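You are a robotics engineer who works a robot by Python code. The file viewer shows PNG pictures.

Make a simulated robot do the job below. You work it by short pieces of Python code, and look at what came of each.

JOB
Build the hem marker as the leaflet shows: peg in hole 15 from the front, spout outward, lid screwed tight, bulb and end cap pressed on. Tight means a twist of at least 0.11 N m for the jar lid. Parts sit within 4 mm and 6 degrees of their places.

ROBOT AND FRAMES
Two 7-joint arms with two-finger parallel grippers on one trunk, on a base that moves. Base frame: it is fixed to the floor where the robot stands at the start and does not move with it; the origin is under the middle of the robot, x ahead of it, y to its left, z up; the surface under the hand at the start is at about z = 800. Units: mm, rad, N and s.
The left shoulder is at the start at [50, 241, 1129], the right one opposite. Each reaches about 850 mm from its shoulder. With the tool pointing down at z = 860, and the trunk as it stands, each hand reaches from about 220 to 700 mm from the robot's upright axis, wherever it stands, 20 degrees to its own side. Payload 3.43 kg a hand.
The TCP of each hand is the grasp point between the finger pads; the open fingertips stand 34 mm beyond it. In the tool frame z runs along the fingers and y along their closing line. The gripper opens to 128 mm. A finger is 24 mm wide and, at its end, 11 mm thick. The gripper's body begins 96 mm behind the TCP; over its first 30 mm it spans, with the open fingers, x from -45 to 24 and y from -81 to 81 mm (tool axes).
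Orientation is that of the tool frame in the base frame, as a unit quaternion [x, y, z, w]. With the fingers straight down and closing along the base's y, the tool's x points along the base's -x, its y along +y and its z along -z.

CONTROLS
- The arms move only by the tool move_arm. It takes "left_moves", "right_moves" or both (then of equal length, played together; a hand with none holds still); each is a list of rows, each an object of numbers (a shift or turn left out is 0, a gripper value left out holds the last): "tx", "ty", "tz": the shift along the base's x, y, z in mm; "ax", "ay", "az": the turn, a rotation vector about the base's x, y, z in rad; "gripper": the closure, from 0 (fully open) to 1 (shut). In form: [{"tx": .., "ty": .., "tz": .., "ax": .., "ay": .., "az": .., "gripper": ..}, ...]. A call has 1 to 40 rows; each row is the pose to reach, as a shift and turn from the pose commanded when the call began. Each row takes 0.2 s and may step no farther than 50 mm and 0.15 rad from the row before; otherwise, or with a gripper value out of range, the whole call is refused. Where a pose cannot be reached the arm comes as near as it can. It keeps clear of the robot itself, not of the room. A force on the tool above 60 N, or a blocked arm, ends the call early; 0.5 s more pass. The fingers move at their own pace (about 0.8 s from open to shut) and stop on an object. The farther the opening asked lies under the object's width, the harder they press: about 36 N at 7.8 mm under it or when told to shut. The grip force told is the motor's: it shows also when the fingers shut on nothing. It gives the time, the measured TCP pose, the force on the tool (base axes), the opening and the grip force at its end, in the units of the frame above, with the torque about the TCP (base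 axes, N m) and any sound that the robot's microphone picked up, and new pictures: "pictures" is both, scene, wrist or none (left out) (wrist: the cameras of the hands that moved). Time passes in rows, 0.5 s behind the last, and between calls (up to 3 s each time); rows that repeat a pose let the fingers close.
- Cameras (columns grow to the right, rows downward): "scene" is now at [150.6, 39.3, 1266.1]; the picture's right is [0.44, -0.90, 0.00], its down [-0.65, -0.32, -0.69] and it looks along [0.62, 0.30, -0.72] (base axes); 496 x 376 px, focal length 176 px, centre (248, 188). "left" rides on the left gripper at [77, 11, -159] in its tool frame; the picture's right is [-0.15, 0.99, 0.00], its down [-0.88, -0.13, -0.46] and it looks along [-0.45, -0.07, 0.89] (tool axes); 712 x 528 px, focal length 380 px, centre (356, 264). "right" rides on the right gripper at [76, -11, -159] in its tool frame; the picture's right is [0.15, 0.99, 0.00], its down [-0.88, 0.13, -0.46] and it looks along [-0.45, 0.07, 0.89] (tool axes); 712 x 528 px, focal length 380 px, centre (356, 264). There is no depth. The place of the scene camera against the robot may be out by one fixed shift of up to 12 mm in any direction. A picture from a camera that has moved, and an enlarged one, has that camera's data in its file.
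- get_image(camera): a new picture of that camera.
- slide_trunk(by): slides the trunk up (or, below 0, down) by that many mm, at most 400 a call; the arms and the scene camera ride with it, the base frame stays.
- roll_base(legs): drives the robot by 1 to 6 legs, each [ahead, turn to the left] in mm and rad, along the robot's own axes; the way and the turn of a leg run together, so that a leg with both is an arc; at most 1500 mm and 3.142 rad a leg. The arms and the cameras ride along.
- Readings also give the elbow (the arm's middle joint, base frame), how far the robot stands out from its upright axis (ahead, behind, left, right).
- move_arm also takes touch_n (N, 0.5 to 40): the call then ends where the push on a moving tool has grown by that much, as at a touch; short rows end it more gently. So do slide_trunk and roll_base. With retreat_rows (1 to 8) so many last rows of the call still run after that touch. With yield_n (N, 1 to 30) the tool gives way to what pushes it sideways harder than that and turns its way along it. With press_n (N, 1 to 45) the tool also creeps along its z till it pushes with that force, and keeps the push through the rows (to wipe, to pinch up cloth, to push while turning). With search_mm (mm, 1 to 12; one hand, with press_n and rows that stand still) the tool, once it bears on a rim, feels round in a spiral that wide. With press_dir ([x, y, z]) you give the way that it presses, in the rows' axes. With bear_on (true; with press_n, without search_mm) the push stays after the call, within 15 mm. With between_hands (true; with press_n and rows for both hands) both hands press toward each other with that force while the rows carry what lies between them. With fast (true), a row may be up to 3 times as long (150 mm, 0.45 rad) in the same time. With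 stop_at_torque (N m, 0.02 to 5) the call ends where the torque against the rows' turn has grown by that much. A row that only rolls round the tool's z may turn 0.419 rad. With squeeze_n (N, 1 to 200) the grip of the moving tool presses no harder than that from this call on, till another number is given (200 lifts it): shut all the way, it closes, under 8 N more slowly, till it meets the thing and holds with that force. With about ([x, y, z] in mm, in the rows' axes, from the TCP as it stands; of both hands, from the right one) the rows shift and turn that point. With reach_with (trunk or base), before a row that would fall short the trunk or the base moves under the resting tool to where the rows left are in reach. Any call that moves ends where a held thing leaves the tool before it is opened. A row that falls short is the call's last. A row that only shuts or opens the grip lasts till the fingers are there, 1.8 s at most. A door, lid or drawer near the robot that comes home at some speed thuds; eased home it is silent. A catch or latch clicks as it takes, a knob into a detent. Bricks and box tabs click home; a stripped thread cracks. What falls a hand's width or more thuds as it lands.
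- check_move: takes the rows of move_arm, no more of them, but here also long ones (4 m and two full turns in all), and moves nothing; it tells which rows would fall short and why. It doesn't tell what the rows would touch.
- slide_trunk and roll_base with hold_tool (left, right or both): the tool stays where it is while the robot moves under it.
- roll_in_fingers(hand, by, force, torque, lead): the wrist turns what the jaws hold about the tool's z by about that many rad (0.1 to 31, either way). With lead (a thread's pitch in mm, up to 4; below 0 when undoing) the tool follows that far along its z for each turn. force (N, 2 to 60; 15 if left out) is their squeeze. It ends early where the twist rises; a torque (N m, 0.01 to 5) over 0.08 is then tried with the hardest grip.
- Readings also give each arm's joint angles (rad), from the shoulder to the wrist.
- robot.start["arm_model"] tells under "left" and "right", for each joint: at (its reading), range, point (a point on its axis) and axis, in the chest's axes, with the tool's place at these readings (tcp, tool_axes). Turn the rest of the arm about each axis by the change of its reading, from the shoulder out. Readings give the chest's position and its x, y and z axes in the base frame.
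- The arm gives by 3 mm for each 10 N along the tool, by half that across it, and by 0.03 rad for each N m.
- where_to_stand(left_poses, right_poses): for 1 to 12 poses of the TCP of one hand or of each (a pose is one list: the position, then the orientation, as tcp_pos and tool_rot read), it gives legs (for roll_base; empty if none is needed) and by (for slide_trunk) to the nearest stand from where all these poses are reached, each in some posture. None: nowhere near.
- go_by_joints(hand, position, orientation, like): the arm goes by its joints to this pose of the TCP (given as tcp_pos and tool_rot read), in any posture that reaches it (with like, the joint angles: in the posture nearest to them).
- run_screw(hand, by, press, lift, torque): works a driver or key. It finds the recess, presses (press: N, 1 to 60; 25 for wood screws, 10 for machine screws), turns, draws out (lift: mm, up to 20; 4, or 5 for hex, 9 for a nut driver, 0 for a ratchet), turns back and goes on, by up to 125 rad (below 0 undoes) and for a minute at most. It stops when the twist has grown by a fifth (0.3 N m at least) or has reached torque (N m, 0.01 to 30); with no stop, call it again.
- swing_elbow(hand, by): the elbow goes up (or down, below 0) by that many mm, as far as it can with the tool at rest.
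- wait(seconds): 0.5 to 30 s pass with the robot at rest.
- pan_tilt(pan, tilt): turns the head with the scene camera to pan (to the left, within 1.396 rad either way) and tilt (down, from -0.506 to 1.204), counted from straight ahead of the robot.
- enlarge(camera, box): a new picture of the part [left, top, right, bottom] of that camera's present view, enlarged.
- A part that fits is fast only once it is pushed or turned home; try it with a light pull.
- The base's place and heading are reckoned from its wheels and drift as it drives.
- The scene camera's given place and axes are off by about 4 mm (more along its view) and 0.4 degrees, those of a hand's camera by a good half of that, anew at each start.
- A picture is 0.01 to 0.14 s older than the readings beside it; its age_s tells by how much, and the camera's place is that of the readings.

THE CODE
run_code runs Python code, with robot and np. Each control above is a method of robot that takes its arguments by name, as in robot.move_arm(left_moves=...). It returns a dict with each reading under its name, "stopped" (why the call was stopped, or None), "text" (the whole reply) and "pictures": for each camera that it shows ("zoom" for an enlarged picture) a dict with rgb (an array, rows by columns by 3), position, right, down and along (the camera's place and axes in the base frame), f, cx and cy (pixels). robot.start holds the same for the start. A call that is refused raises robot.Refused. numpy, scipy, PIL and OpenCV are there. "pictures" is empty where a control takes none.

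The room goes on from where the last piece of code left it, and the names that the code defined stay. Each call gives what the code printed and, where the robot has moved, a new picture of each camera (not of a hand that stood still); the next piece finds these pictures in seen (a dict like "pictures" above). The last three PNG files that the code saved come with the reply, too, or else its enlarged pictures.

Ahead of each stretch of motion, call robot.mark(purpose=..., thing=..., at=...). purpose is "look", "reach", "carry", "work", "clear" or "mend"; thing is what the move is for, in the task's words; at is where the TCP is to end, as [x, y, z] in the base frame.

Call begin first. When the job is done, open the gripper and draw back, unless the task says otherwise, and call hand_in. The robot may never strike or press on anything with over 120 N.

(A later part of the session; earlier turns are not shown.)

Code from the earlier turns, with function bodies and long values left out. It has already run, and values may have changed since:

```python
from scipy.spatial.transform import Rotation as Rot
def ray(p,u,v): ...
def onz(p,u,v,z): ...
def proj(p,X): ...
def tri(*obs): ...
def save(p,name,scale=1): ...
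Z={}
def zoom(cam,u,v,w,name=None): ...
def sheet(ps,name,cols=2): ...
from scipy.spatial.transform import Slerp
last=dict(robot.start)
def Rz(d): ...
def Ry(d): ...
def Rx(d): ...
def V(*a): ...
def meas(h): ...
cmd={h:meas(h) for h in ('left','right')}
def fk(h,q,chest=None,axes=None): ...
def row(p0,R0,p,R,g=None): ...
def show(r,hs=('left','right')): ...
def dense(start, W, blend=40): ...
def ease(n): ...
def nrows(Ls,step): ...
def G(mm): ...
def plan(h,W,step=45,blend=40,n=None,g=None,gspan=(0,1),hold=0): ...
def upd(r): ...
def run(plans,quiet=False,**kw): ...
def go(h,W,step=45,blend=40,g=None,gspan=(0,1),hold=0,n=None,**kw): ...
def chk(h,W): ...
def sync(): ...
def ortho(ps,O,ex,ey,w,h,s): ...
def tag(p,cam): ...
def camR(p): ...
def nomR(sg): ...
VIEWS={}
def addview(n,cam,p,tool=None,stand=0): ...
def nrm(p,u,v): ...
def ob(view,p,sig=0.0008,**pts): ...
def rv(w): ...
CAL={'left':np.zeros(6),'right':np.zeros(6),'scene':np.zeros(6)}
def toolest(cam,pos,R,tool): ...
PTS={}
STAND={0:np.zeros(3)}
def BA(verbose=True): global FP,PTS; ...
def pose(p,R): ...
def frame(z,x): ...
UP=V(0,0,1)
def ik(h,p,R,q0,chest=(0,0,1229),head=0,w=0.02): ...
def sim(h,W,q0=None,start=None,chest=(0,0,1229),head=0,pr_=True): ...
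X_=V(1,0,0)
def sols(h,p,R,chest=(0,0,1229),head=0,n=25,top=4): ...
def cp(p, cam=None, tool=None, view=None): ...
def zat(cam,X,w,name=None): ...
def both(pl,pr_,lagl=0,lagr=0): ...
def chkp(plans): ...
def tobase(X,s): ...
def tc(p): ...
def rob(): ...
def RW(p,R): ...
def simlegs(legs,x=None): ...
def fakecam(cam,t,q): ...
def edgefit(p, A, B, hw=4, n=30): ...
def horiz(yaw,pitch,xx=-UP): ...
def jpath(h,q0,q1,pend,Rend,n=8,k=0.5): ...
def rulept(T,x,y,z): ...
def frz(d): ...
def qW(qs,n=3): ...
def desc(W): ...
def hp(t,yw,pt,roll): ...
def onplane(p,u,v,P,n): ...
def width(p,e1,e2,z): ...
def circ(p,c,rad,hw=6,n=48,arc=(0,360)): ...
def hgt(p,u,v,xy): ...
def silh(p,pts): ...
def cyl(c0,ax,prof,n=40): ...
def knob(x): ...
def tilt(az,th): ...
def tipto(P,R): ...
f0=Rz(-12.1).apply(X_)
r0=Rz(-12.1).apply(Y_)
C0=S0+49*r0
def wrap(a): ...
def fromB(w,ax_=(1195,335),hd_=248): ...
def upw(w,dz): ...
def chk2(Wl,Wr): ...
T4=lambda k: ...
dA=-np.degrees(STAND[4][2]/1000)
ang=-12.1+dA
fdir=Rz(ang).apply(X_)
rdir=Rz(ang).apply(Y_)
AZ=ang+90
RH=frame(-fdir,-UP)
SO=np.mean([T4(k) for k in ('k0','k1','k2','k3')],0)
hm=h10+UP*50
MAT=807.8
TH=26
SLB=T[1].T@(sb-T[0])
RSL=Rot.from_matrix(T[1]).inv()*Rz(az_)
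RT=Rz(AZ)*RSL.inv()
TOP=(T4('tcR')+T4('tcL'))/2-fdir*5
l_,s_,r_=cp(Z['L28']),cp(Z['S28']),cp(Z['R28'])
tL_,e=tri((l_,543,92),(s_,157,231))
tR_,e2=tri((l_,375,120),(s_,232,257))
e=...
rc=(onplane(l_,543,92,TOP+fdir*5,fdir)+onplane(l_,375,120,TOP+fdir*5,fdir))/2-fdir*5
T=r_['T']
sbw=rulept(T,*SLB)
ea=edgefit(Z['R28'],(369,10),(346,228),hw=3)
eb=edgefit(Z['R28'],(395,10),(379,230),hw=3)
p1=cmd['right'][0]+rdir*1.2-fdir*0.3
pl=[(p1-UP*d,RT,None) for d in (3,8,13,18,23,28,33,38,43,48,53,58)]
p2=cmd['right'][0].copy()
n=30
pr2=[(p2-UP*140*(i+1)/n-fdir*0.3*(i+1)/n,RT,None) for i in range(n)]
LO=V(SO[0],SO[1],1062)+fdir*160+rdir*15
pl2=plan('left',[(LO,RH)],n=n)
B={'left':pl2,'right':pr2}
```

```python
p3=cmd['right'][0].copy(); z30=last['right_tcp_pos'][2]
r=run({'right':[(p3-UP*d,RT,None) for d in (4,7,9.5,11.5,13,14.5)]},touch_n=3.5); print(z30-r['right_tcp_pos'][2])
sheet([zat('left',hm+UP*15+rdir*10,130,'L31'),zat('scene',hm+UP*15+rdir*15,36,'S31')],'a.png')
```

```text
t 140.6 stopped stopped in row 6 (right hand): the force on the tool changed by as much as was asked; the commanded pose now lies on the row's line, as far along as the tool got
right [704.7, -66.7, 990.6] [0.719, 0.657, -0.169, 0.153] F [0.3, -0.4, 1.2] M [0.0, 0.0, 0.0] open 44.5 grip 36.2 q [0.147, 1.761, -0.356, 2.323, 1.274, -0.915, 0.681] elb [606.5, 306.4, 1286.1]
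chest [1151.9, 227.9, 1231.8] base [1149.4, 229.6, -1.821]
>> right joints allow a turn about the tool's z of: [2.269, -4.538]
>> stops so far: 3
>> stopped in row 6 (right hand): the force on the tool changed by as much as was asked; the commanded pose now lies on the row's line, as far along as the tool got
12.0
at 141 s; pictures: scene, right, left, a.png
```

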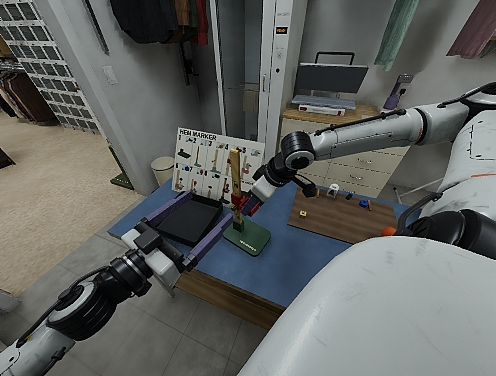

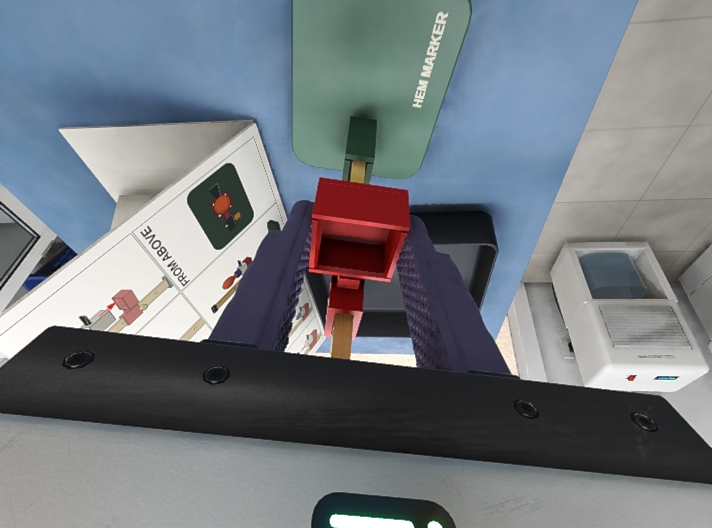

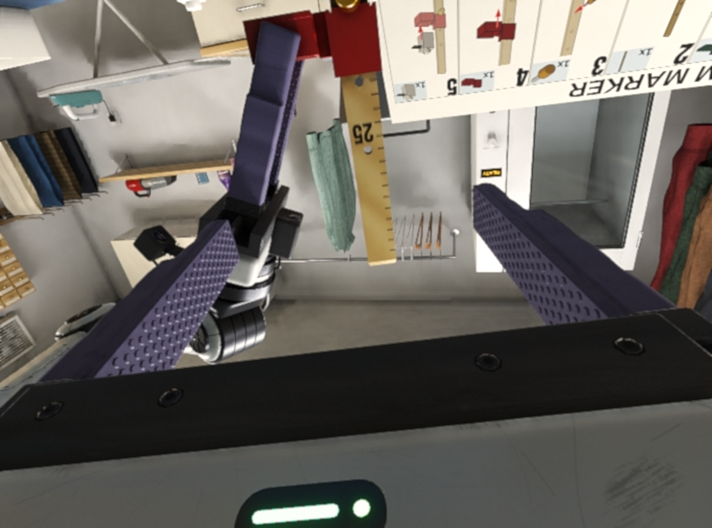

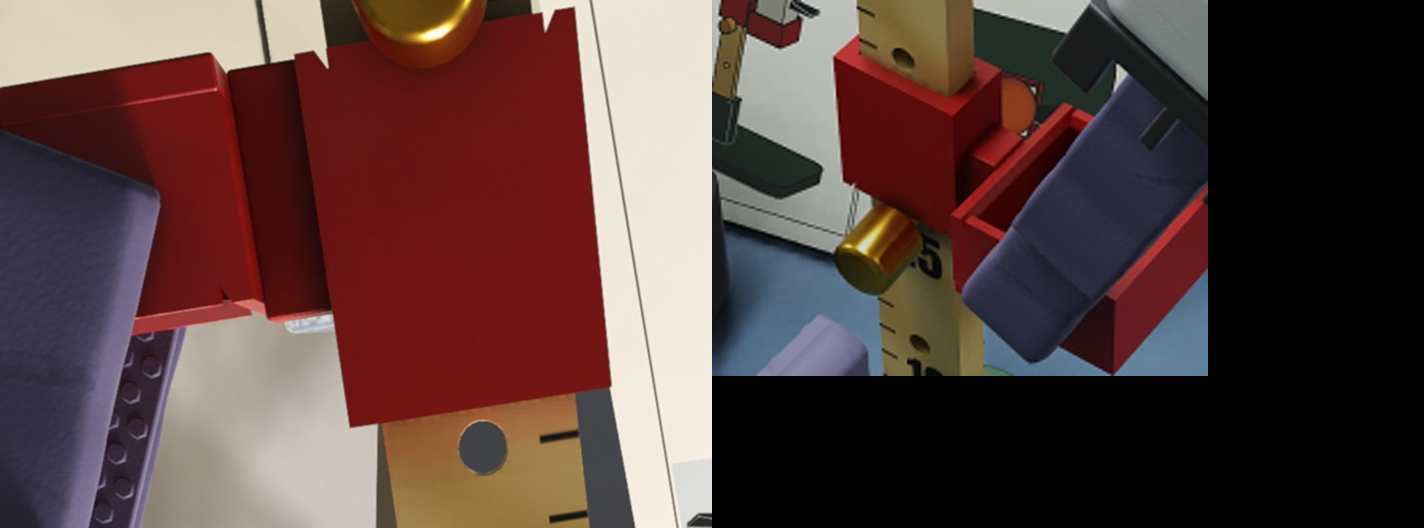

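```python
p0=cmd['right'][0].copy(); cmd['right']=(p0,RT); back=-RT.apply(UP)
JC=T4(V(363.3,306.1,MAT)); azj=-12.5+dA; uj=Rz(azj).apply(X_); RJ=tilt(azj,TH); GJ=tipto(JC+UP*31.5-uj*4,RJ)
mid=Slerp([0,1],Rot.concatenate([RT,RJ]))
W=[(p0+back*70,RT),(V(520,100,1020),mid(0.6)),upw(GJ,90),upw(GJ,50)]
pl=[(p0,RT,G(64))]+plan('right',W,blend=45)
if chkp({'right':pl+[(*GJ,None)]}):
    robot.mark(purpose='clear',thing='slider',at=W[0][0].round().tolist())
    r=run({'right':pl[:4]},quiet=True); R32=tag(robot.get_image(camera='right')['pictures']['right'],'right'); zat('right',SO+rdir*40+UP*110,220,'R32')
    robot.mark(purpose='reach',thing='jar',at=GJ[0].round().tolist())
    r=run({'right':pl[4:]})
    p=zat('right',JC+UP*45+uj*10,260,'R33'); c=cp(p)
    for k in ('sp0','sp1','neck'): print(k,proj(c,T4(k)).round(1))
    sheet([p,Z['R32'],zat('left',hm+UP*20+rdir*30,160,'L33'),zat('scene',hm+UP*15+rdir*25,42,'S33')],'a.png')
```

```text
18 every row is in reach
t 145.4 stopped None
right [320.6, 152.9, 923.2] [0.973, -0.049, -0.227, -0.012] F [-0.6, 0.4, -0.5] M [-0.02, 0.03, 0.01] open 64.3 grip 0.1 q [0.339, 1.798, -0.988, 1.356, 1.452, -0.808, 1.265] elb [611.4, 324.7, 1285.9]
chest [1152.0, 227.9, 1231.8] base [1149.4, 229.6, -1.821]
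>> right joints allow a turn about the tool's z of: [1.745, -4.189]
>> stops so far: 3
sp0 [450.6  96.3]
sp1 [331.7  75.8]
neck [343.5 353.9]
at 145 s; pictures: scene, right, left, a.png
```

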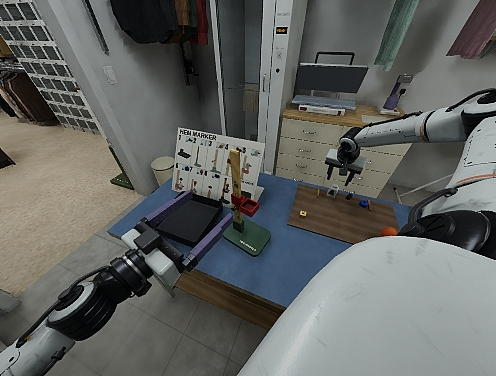

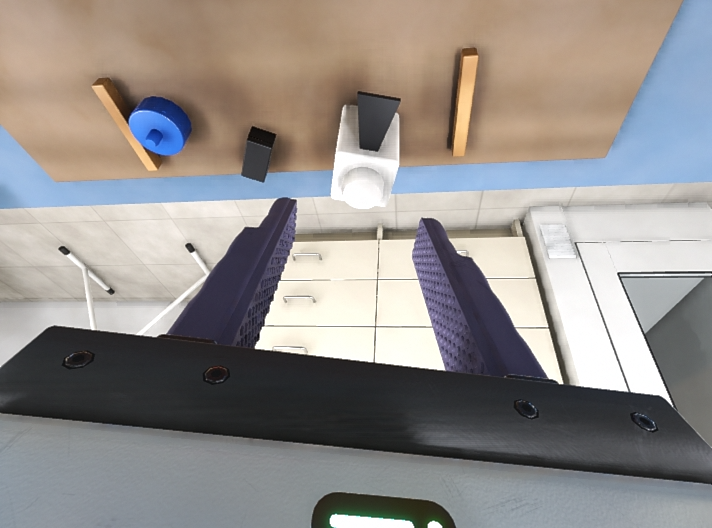

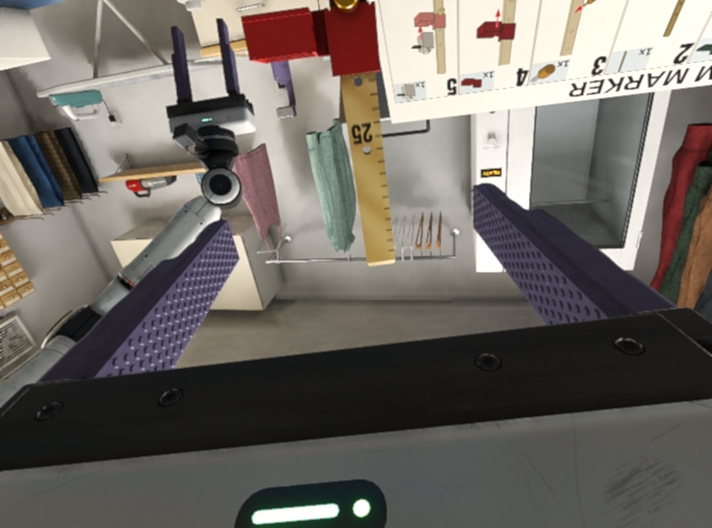

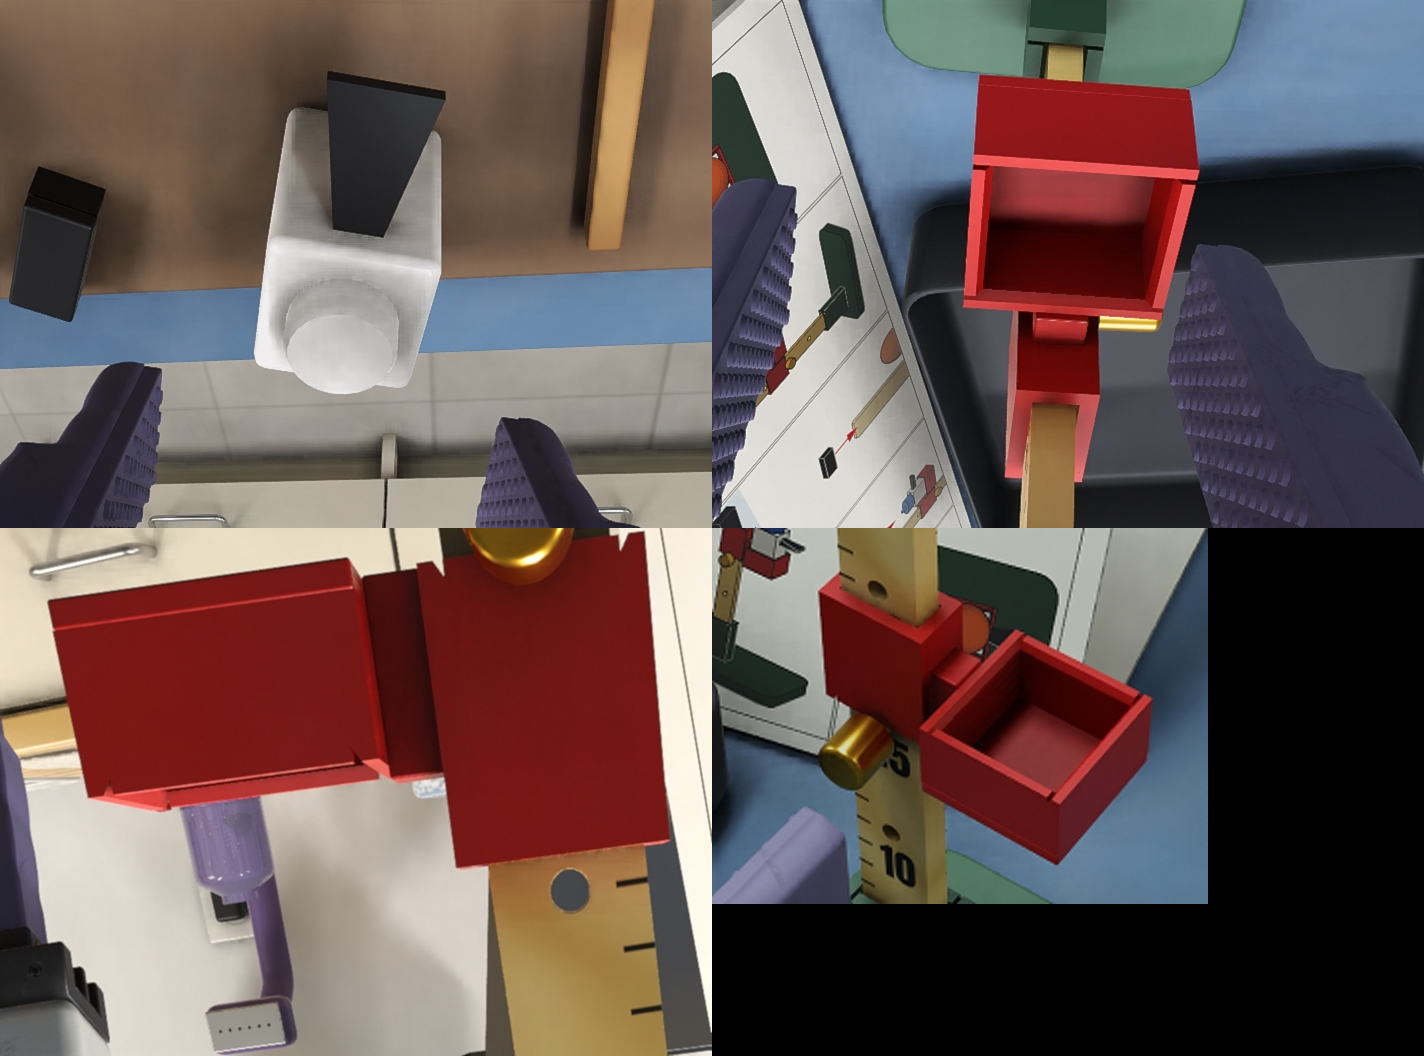

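```python
addview('R32','right',Z['R32'],Z['R32']['tool'],stand=4); addview('L33','left',Z['L33'],Z['L33']['tool'],stand=4); addview('S33','scene',Z['S33'],None,stand=4); addview('R33','right',Z['R33'],Z['R33']['tool'],stand=4)
ob('R32',Z['R32'],uBR=(261,154),uFR=(486,170),uFL=(450,319),uBL=(251,307)); ob('L33',Z['L33'],uFR=(88,268),uFL=(380,230),uBR=(165,283)); ob('S33',Z['S33'],uFL=(208,204),uBL=(304,102),uBR=(440,171),uFR=(347,276))
ob('R33',Z['R33'],sp0=(443,98),sp1=(328,79),neck=(342,354),cap2=(23,203),cap3=(99,222))
for k,(a_,b_) in dict(uBR=(-1,1),uFR=(1,1),uFL=(1,-1),uBL=(-1,-1)).items(): PTS[k]=C0+f0*22.5*a_+r0*22.5*b_+UP*977
BA(False); print(STAND[4],CAL,[VIEWS[v]['d'].round(1) for v in ('R32','L33','S33','R33')])
U=np.array([T4(k) for k in ('uBR','uFR','uFL','uBL')]); CUP=U.mean(0); print([frz(u_-SO) for u_ in U],frz(CUP-SO))
l_=cp(Z['L33']); b1,b2=onplane(l_,49,73,CUP+fdir*22.5,fdir),onplane(l_,350,30,CUP+fdir*22.5,fdir); print('droop',frz(b1-b2),b1,b2)
d=U[0]+U[1]-U[2]-U[3]; e=U[1]+U[2]-U[0]-U[3]; print('yaw',np.degrees(np.arctan2(d[1],d[0]))-AZ,np.degrees(np.arctan2(e[1],e[0]))-ang)
tag(zoom('right',150,125,140,'R33lid'),'right')
robot.mark(purpose='reach',thing='jar',at=GJ[0].round().tolist())
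r=run({'right':[(GJ[0]+UP*dz,RJ,G(56)) for dz in (35,10,0)]})
a1=zat('right',JC+UP*35+uj*10,260,'R34a'); c=cp(a1); print([proj(c,T4(k)).round(1) for k in ('sp0','sp1','neck')]); save(a1,'a.png')
```

```text
[  44.754  106.457 -120.123] {'left': array([-5.085,  1.152,  1.425,  1.665,  4.187, -0.118]), 'right': array([-0.891,  0.067,  1.299,  0.234, -0.305, -1.744]), 'scene': array([ 0.507, -4.052,  2.358, -2.9  ,  0.893, -2.461])} [array([ 0. , -0.4,  0.5, -0.1,  0.2,  0.3]), array([ 0.1,  0.4, -0.6,  0. , -0.6, -0.6]), array([-0.1, -0.1,  0.1, -0.2,  0.2,  0. ]), array([ 0.2, -0.2,  0.4, -0.1,  0.1, -0.1])]
[array([-22.68,  70.32, 112.05]), array([ 22.66,  71.  , 110.72]), array([ 23.15,  25.92, 112.03]), array([-22.59,  25.42, 113.28])] [  0.14  48.17 112.02]
droop [-0.   44.78 -1.2 ] [728.272 -58.809 949.965] [ 724.214 -103.409  951.164]
yaw 0.37212579384417666 0.7413090428212215
t 147.1 stopped None
right [320.2, 153.3, 873.6] [0.973, -0.048, -0.227, -0.013] F [0.1, -0.2, -0.3] M [0.0, -0.03, 0.0] open 56.5 grip 0.0 q [0.307, 1.688, -1.011, 1.281, 1.379, -0.747, 1.309] elb [604.4, 312.6, 1253.8]
chest [1151.9, 227.9, 1231.8] base [1149.4, 229.6, -1.821]
>> right joints allow a turn about the tool's z of: [1.571, -4.189]
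>> stops so far: 3
[array([459.7, 137.5]), array([319.3, 115.1]), array([337.5, 411.6])]
at 147 s; pictures: scene, right, left, a.png
```

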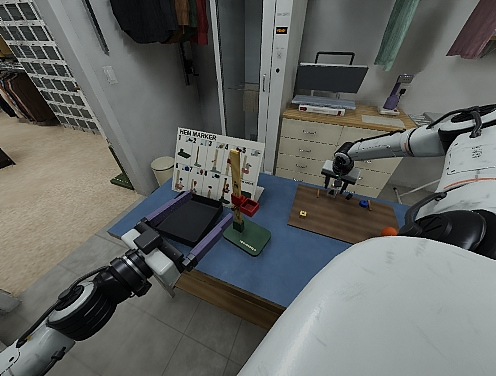

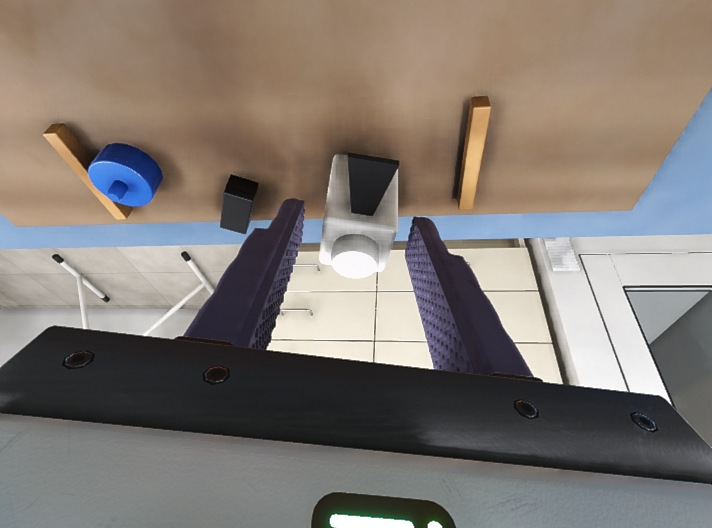

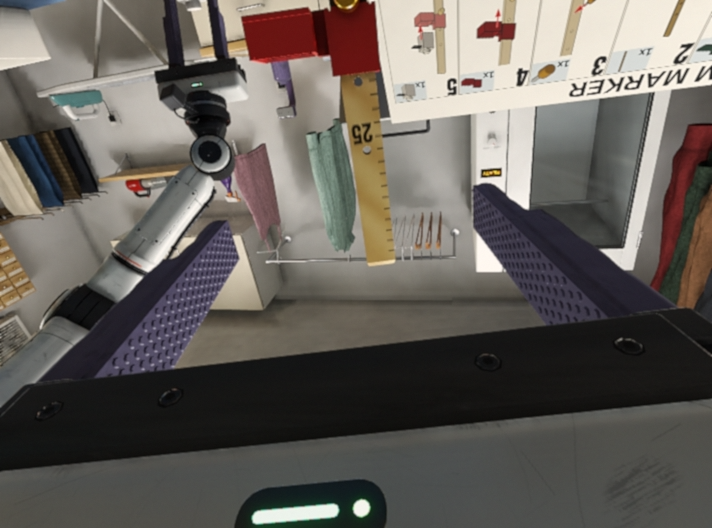

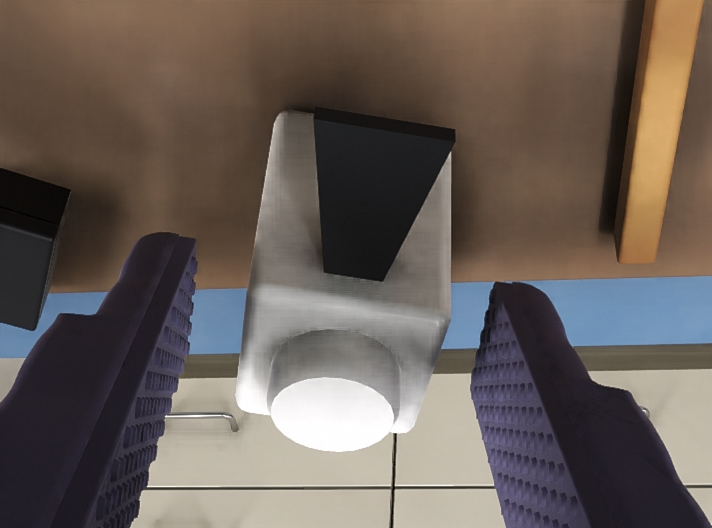

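```python
r=run({'right':[(GJ[0],RJ,1.0)]*2}); a2=zat('right',JC+UP*35+uj*10,260,'R34'); c=cp(a2)
uv=proj(c,T4('neck'))+V(-5,3); nk=circ(a2,uv,(61,37),hw=10); print(nk)
jb=onz(c,*nk[0],869.3); jb[2]=MAT; T=c['T']; JB=T[1].T@(jb-T[0]); RJL=Rot.from_matrix(T[1]).inv()*Rz(azj); print(JB,jb-JC)
nC=UP+0.027*rdir+0.025*fdir; nC/=np.linalg.norm(nC); RC=Rot.from_rotvec(np.cross(UP,nC))*Rz(AZ+0.5)
RT=RC*RJL.inv(); tg=CUP+nC*8-RT.apply(JB); mid=Slerp([0,1],Rot.concatenate([RJ,RT]))
W=[upw(GJ,70),(V(540,70,1060),mid(0.55)),(tg+UP*35+rdir*25,RT),(tg,RT)]
pl=plan('right',W,blend=60,step=44)
for x in pl[-6:]: print(frz(x[0]+x[1].apply(JB)-CUP))
if 33<r['right_opening']<38 and np.linalg.norm(jb-JC)<4 and chkp({'right':pl+[(tg-nC*35,RT,None)]}):
    robot.mark(purpose='carry',thing='jar',at=(tg-nC*30).round().tolist())
    r=run({'right':pl})
    sheet([zat('left',CUP+UP*20,180,'L35'),zat('right',CUP+UP*25,260,'R35'),zat('scene',CUP+UP*15,42,'S35')],'a.png')
```

```text
t 148.2 stopped None
right [320.3, 153.1, 873.5] [0.973, -0.048, -0.227, -0.013] F [-0.3, 0.4, 0.2] M [-0.01, 0.0, -0.01] open 35.1 grip 35.6 q [0.307, 1.688, -1.011, 1.281, 1.379, -0.747, 1.309] elb [604.4, 312.6, 1253.8]
chest [1151.9, 227.9, 1231.8] base [1149.4, 229.6, -1.821]
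>> right joints allow a turn about the tool's z of: [1.571, -4.189]
>> stops so far: 3
(array([331.468, 413.504]), (72.95703125, 127.94463348388672))
[18.075  0.343 64.194] [-1.725  1.236  0.   ]
[-101.63   77.74   29.71]
[-68.56  60.45  34.04]
[-35.41  43.35  38.36]
[-5.35 25.72 39.04]
[ 0.2   8.73 19.91]
[0.2  0.22 7.99]
18 every row is in reach
t 152.0 stopped None
right [705.6, -62.7, 1052.4] [0.712, 0.66, -0.186, 0.155] F [0.3, 0.5, -0.5] M [0.02, 0.01, 0.02] open 35.1 grip 35.5 q [0.234, 1.974, -0.314, 2.36, 1.497, -0.846, 0.627] elb [626.5, 319.7, 1351.0]
chest [1152.2, 227.9, 1232.7] base [1149.4, 229.6, -1.821]
>> right joints allow a turn about the tool's z of: [2.269, -3.665]
>> stops so far: 3
at 152 s; pictures: scene, right, a.png
```

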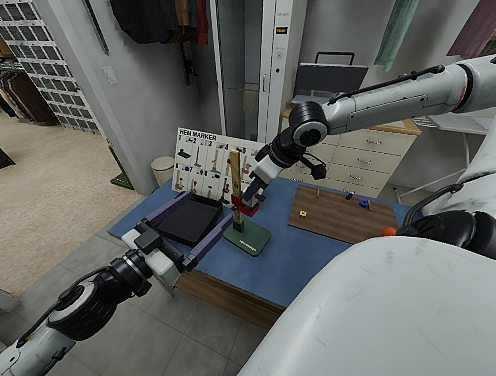

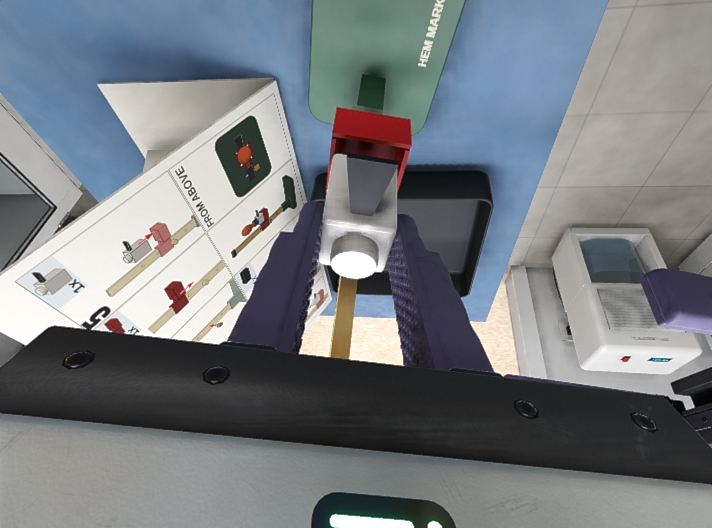

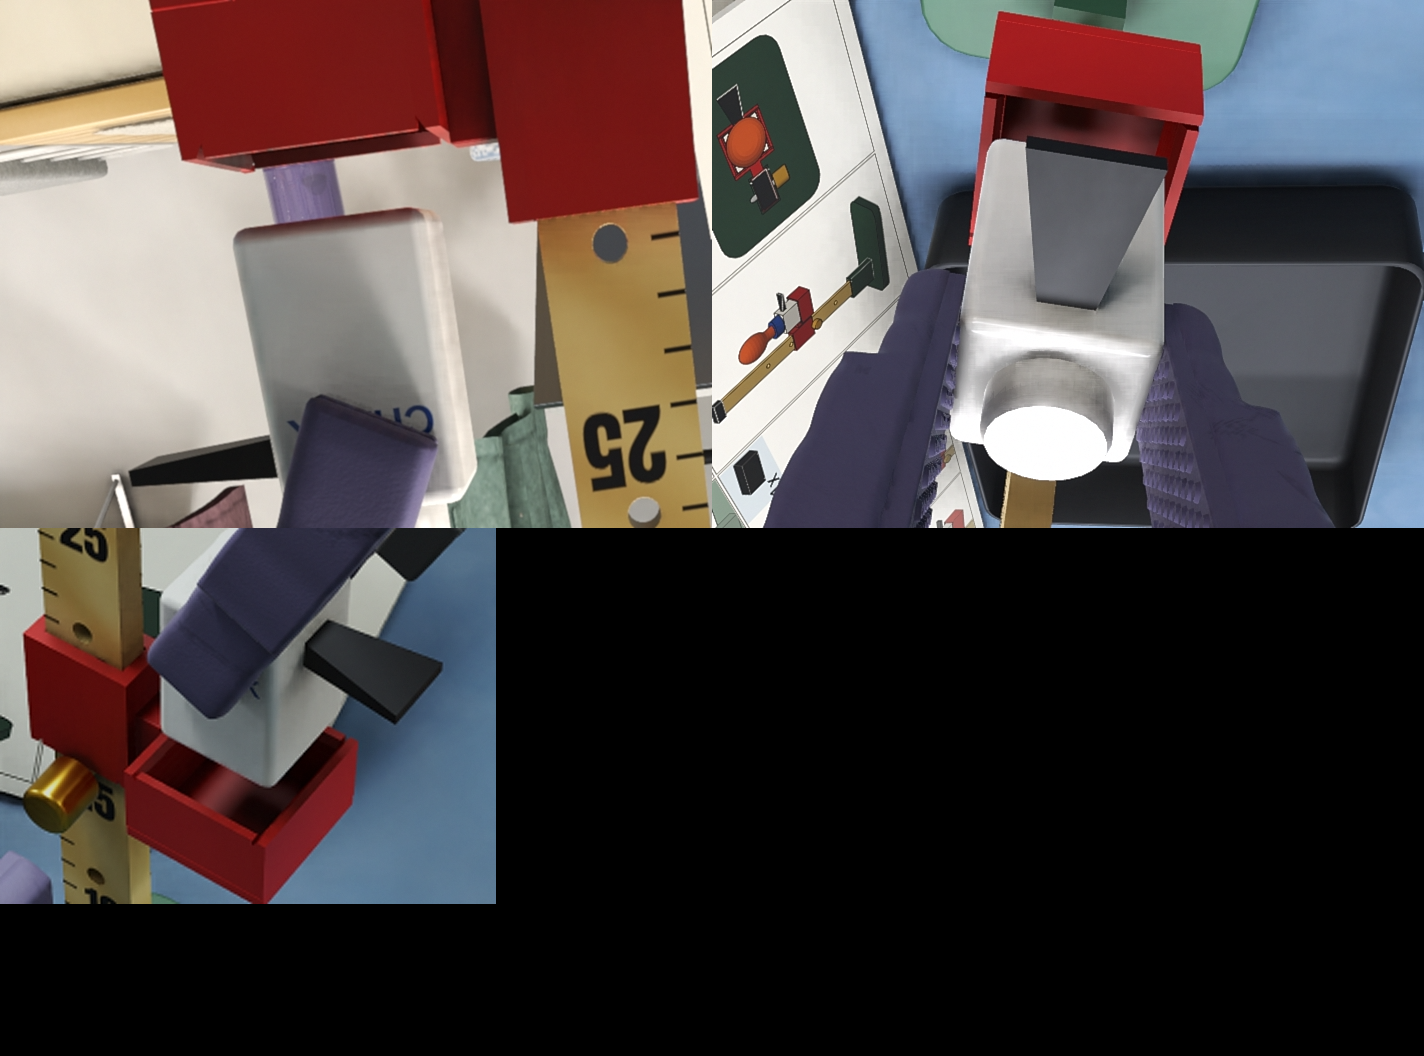

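```python
l_,r_=cp(Z['L35']),cp(Z['R35'])
cl=(onplane(l_,183,161,CUP+fdir*22.7,fdir)+onplane(l_,441,125,CUP+fdir*22.7,fdir))/2-fdir*22.7+UP*0.6
cr=(onplane(r_,275,82,CUP+rdir*22.5,rdir)+onplane(r_,492,118,CUP+rdir*22.5,rdir))/2-rdir*22.5+UP*0.6; print(frz(cl-CUP),frz(cr-CUP))
ea=edgefit(Z['L35'],(236,252),(271,425)); eb=edgefit(Z['L35'],(444,232),(474,462))
for e,ff in ((ea,16),(eb,-16)): print([frz(onplane(l_,*uv,CUP+fdir*ff,fdir)-cl) for uv in e])
print('bottom',frz(onplane(l_,330,218,CUP+fdir*16,fdir)-cl))
ea=edgefit(Z['R35'],(273,158),(255,300)); eb=edgefit(Z['R35'],(452,190),(451,330))
for e in (ea,eb): print([frz(onplane(r_,*uv,CUP+rdir*16,rdir)-cr) for uv in e])
print('kin',frz(rulept(r_['T'],*JB)-cr))
```

```text
[ 0.   -0.13  0.62] [0.35 0.   0.17]
[array([16.  , 18.99, 14.04]), array([16.  , 20.11, 44.03])]
[array([-16.  , -16.41,  16.49]), array([-16.  , -14.94,  60.76])]
bottom [16.   0.5 11.1]
[array([-20.26,  16.  ,  15.12]), array([-19.3 ,  16.  ,  53.59])]
[array([16.22, 16.  , 15.39]), array([17.46, 16.  , 52.92])]
kin [-1.87  1.19 11.35]
at 152 s; pictures: none, as the robot has not moved
```

```python
p1=cmd['right'][0]+fdir*2.4-rdir*0.9; z35=last['right_tcp_pos'][2]
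r=run({'right':[(p1-nC*d,RT,None) for d in (4,9,14,19,24,29,32,34.5,36.5,38.5)]},touch_n=5); print(z35-r['right_tcp_pos'][2])
sheet([zat('left',CUP+UP*10,180,'L36'),zat('right',CUP+UP*10,260,'R36'),zat('scene',CUP+UP*5,42,'S36')],'a.png')
```

```text
t 154.4 stopped stopped in row 10 (right hand): the force on the tool changed by as much as was asked; the commanded pose now lies on the row's line, as far along as the tool got
right [707.7, -64.8, 1021.2] [0.712, 0.659, -0.186, 0.154] F [-0.1, 0.2, -0.4] M [-0.01, 0.02, 0.04] open 35.1 grip 36.3 q [0.129, 1.913, -0.316, 2.365, 1.337, -0.822, 0.714] elb [618.3, 306.0, 1331.8]
chest [1152.2, 227.9, 1232.7] base [1149.4, 229.6, -1.821]
>> right joints allow a turn about the tool's z of: [2.269, -4.189]
>> stops so far: 3
>> stopped in row 10 (right hand): the force on the tool changed by as much as was asked; the commanded pose now lies on the row's line, as far along as the tool got
31.200000000000045
at 154 s; pictures: scene, right, left, a.png
```

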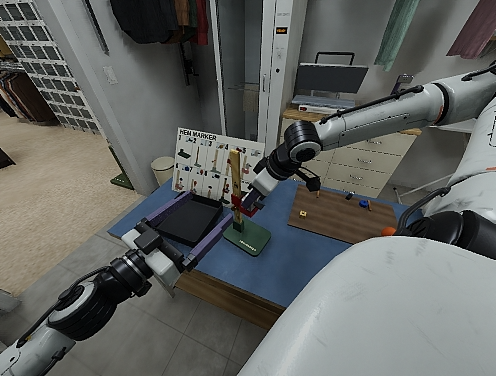

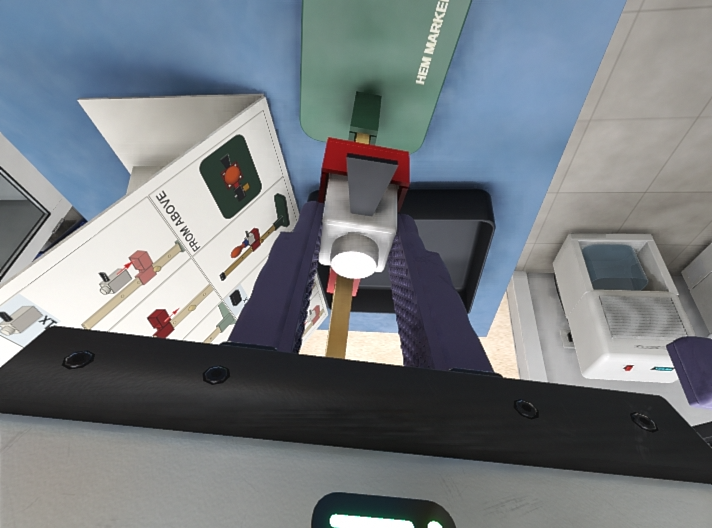

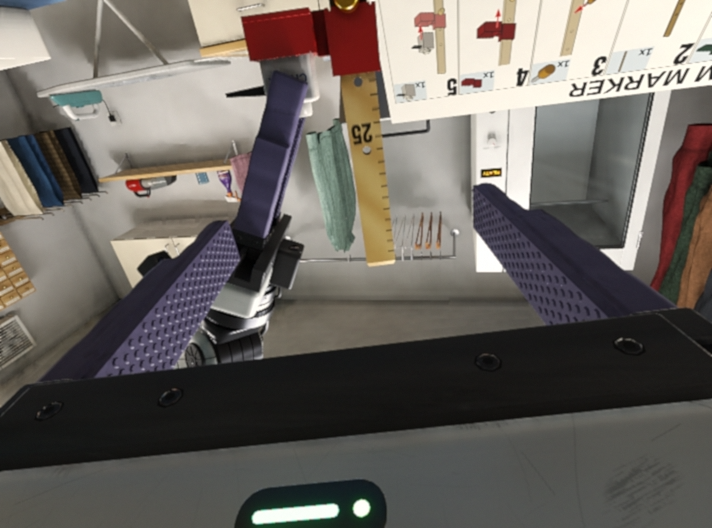

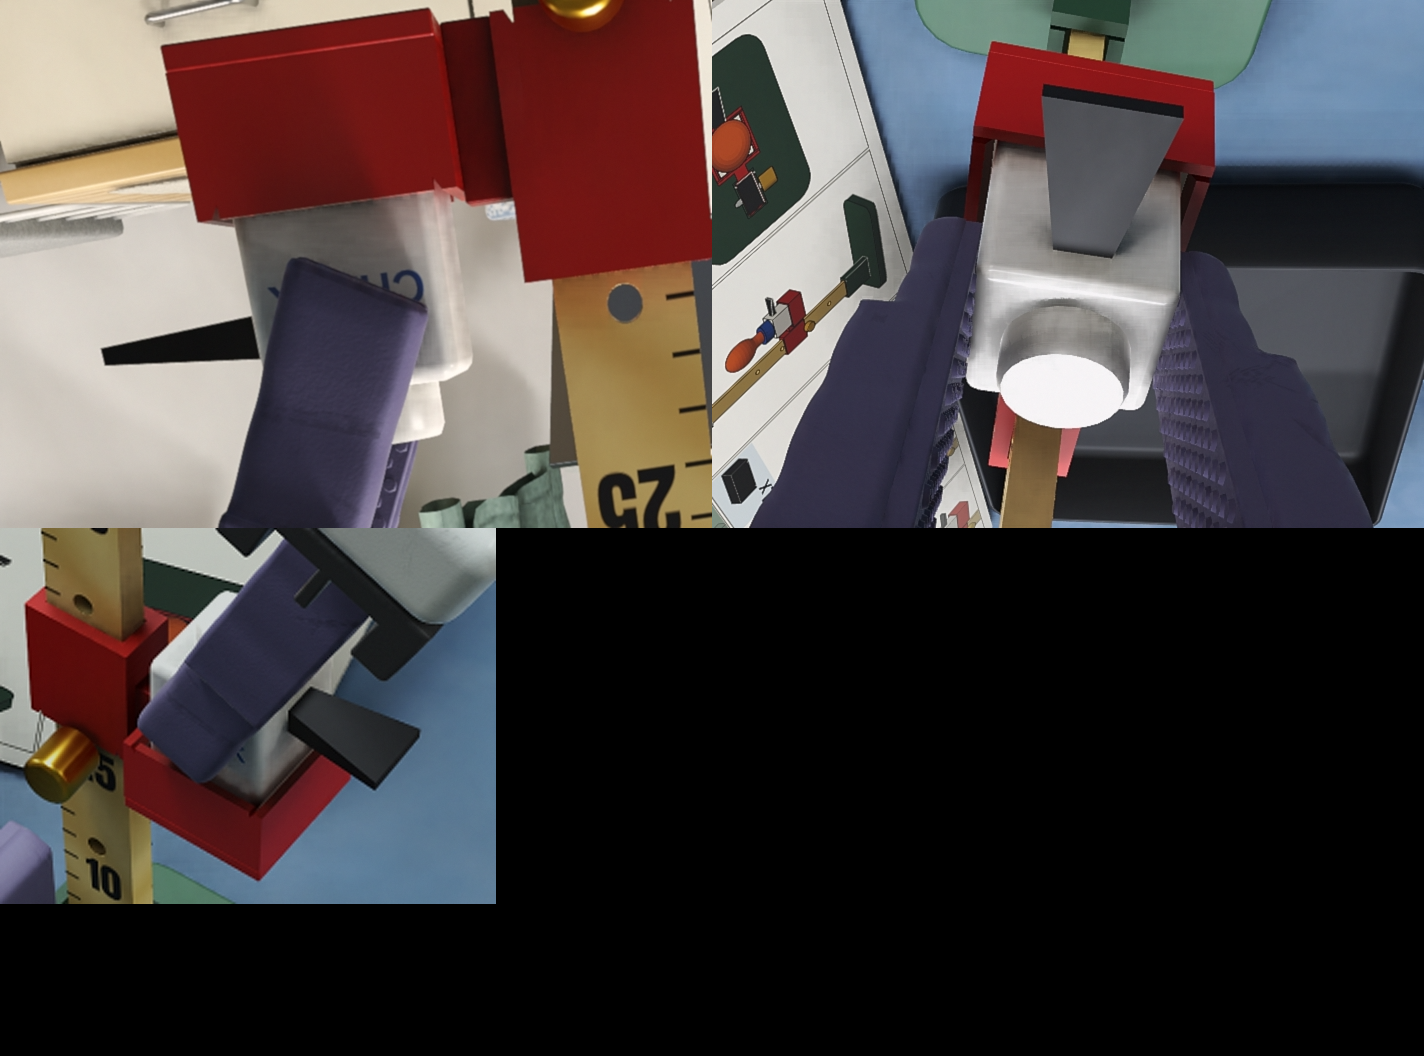

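```python
p0=cmd['right'][0].copy(); cmd['right']=(p0,RT); back=-RT.apply(UP)
LC=T4(V(376.7,441.9,MAT)); azl=-82+dA; ul=Rz(azl).apply(X_); RLd=tilt(azl,20); GL=tipto(LC+UP*6.2-ul*1.6,RLd)
robot.mark(purpose='clear',thing='jar',at=(p0+back*60).round().tolist())
p1=p0-nC*2.0
r=run({'right':[(p1,RT,None),(p1,RT,G(50)),(p1+back*10,RT,None),(p1+back*38,RT,None),(p1+back*60,RT,None)]})
NK=CUP+nC*39
sheet([zat('left',NK-UP*15,160,'L37'),zat('right',NK-UP*10,180,'R37'),zat('scene',NK-UP*20,42,'S37')],'b.png')
mid=Slerp([0,1],Rot.concatenate([RT,RLd]))
W=[(V(540,110,1050),mid(0.45)),upw(GL,95),upw(GL,35)]
pl=plan('right',W,blend=60)
if chkp({'right':pl+[(*GL,None)]}):
    robot.mark(purpose='reach',thing='lid',at=GL[0].round().tolist())
    r=run({'right':pl})
    p=zat('right',LC+UP*20,220,'R38'); c=cp(p); print(proj(c,T4('nip')),proj(c,LC+UP*15.2)); save(p,'a.png')
```

```text
t 156.8 stopped None
right [711.7, -37.0, 1072.7] [0.712, 0.66, -0.186, 0.155] F [0.4, -0.1, -0.2] M [0.02, 0.01, 0.05] open 50.2 grip 0.0 q [0.394, 2.108, -0.436, 2.431, 1.625, -0.789, 0.562] elb [654.8, 346.9, 1379.6]
chest [1152.2, 227.9, 1232.7] base [1149.4, 229.6, -1.821]
>> right joints allow a turn about the tool's z of: [2.443, -3.491]
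>> stops so far: 3
25 every row is in reach
t 162.1 stopped None
right [309.2, 277.6, 882.0] [0.78, -0.601, -0.137, -0.109] F [0.2, 0.0, -0.6] M [0.02, 0.03, 0.01] open 50.2 grip 0.0 q [0.384, 1.475, -0.84, 0.635, 1.532, -1.304, 1.806] elb [600.5, 288.2, 1196.3]
chest [1152.2, 227.9, 1232.5] base [1149.4, 229.6, -1.821]
>> right joints allow a turn about the tool's z of: [1.047, -4.712]
>> stops so far: 3
[352.054 281.43 ] [357.29  247.002]
at 162 s; pictures: scene, right, left, b.png, a.png
```

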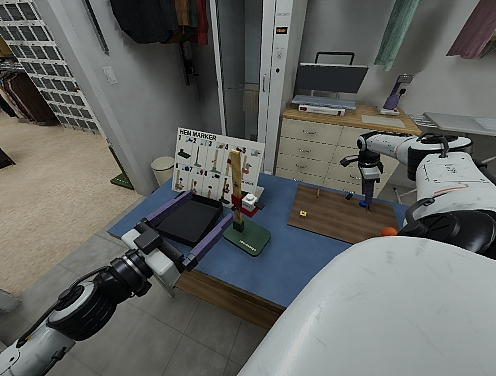

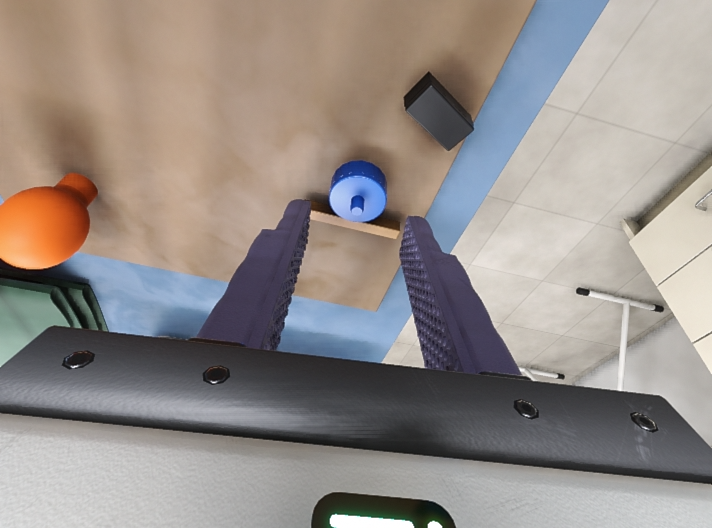

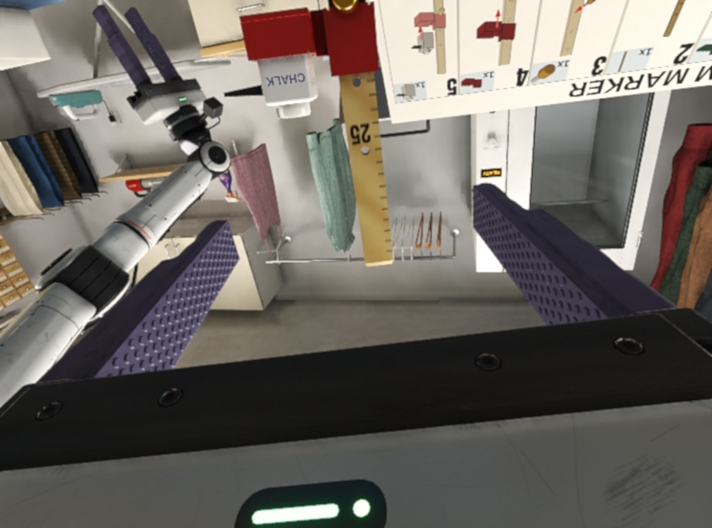

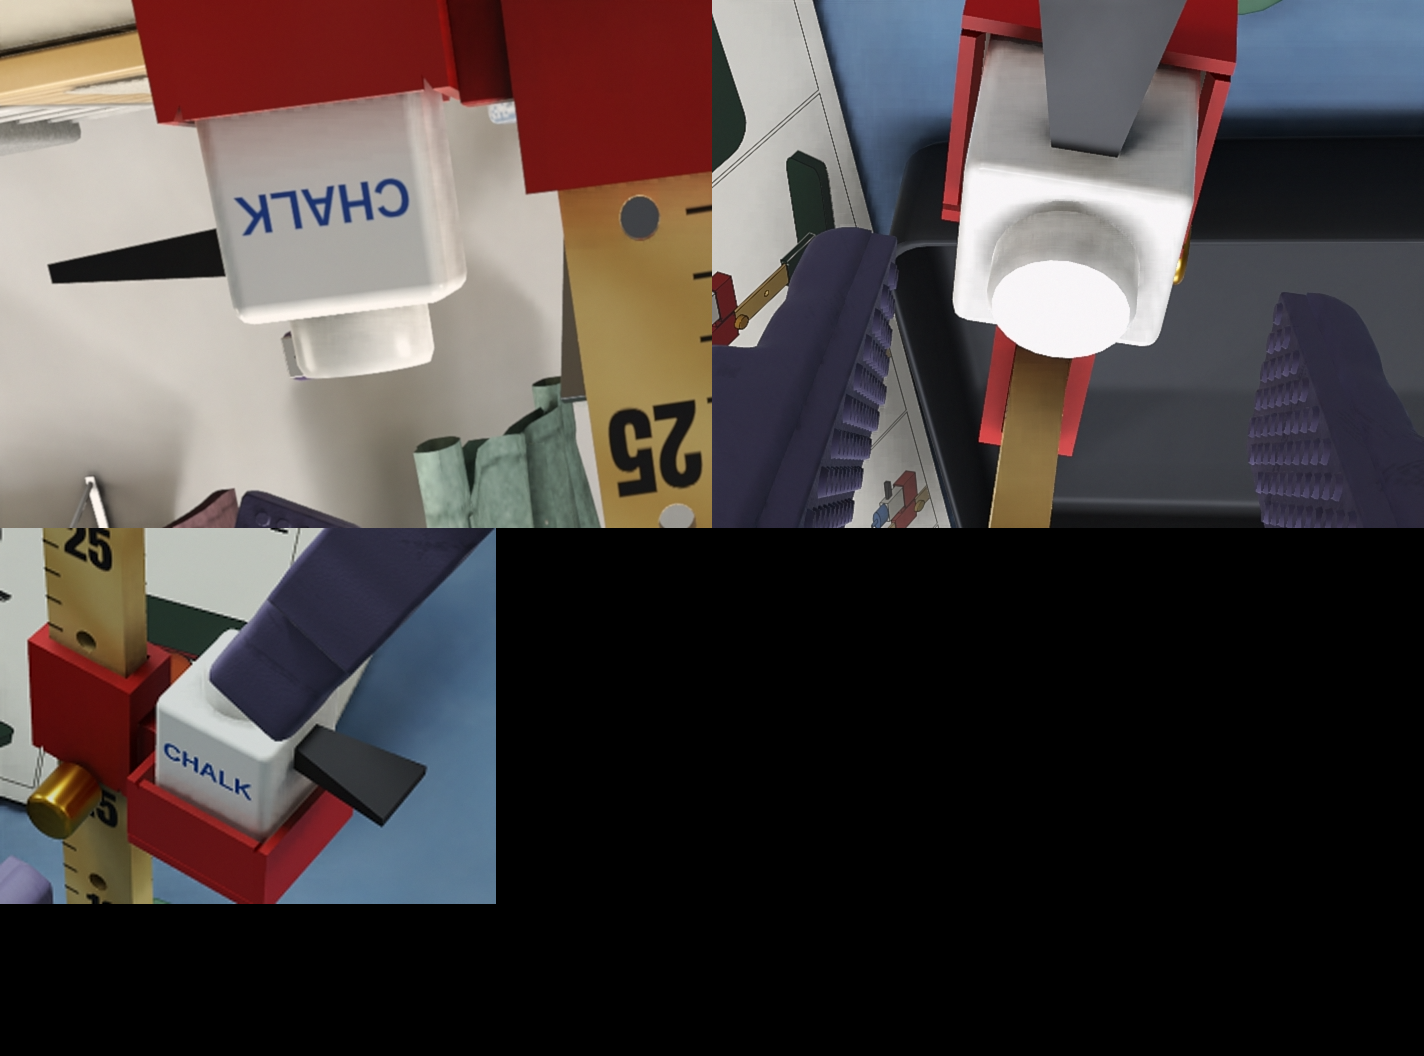

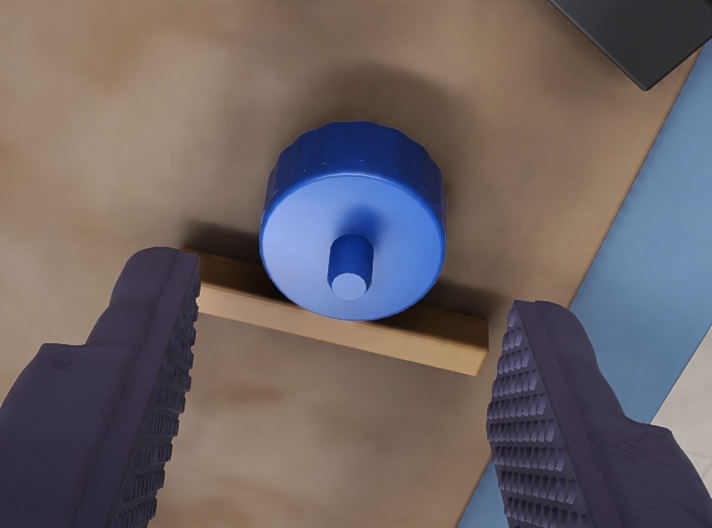

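```python
tag(zoom('right',438,112,110,'R38cap'),'right'); tag(zoom('right',60,222,150,'R38bulb'),'right')
c=cp(Z['R38']); lt=onz(c,352.5,246.5,823); d=(lt-LC)-(c['T'][0]-cmd['right'][0]); d[2]=0; print(lt-LC,c['T'][0]-cmd['right'][0],d,'nip',hgt(c,349,286,lt))
GL=(GL[0]+d*0.8,RLd)
r=run({'right':[(GL[0]+UP*dz,RLd,G(46)) for dz in (23,7,0)]})
a1=zat('right',LC+UP*15,200,'R39a'); uv=proj(cp(a1),LC+UP*10).astype(int); px=a1['rgb'][uv[1],uv[0]].astype(int); print(px)
if px[2]>px[0]+25 and abs(r['right_ft_force'][2])<3:
    r=run({'right':[(GL[0],RLd,1.0)]*2})
a2=zat('right',LC+UP*15,200,'R39'); sheet([a1,a2,zat('left',NK-UP*10,110,'L39'),zat('scene',NK-UP*10,30,'S39')],'a.png')
```

```text
[ 0.835  0.266 15.2  ] [ 0.622 -2.161  0.933] [0.213 2.427 0.   ] nip [307.2 289.9 834.3]
t 163.1 stopped None
right [309.3, 280.5, 846.3] [0.779, -0.602, -0.136, -0.109] F [0.4, 0.3, -0.2] M [0.02, -0.02, 0.02] open 45.9 grip 0.2 q [0.424, 1.365, -0.833, 0.496, 1.473, -1.267, 1.752] elb [603.7, 273.1, 1165.1]
chest [1152.2, 227.9, 1232.5] base [1149.4, 229.6, -1.821]
>> right joints allow a turn about the tool's z of: [1.222, -4.712]
>> stops so far: 3
[20 37 88]
t 164.3 stopped None
right [309.0, 280.8, 845.9] [0.78, -0.602, -0.137, -0.106] F [1.4, -0.2, -0.1] M [-0.03, -0.04, -0.03] open 32.2 grip 36.0 q [0.41, 1.37, -0.829, 0.503, 1.482, -1.26, 1.758] elb [604.7, 273.0, 1166.2]
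chest [1152.2, 227.9, 1232.5] base [1149.4, 229.6, -1.821]
>> right joints allow a turn about the tool's z of: [1.222, -4.712]
>> stops so far: 3
at 164 s; pictures: scene, right, left, a.png
```

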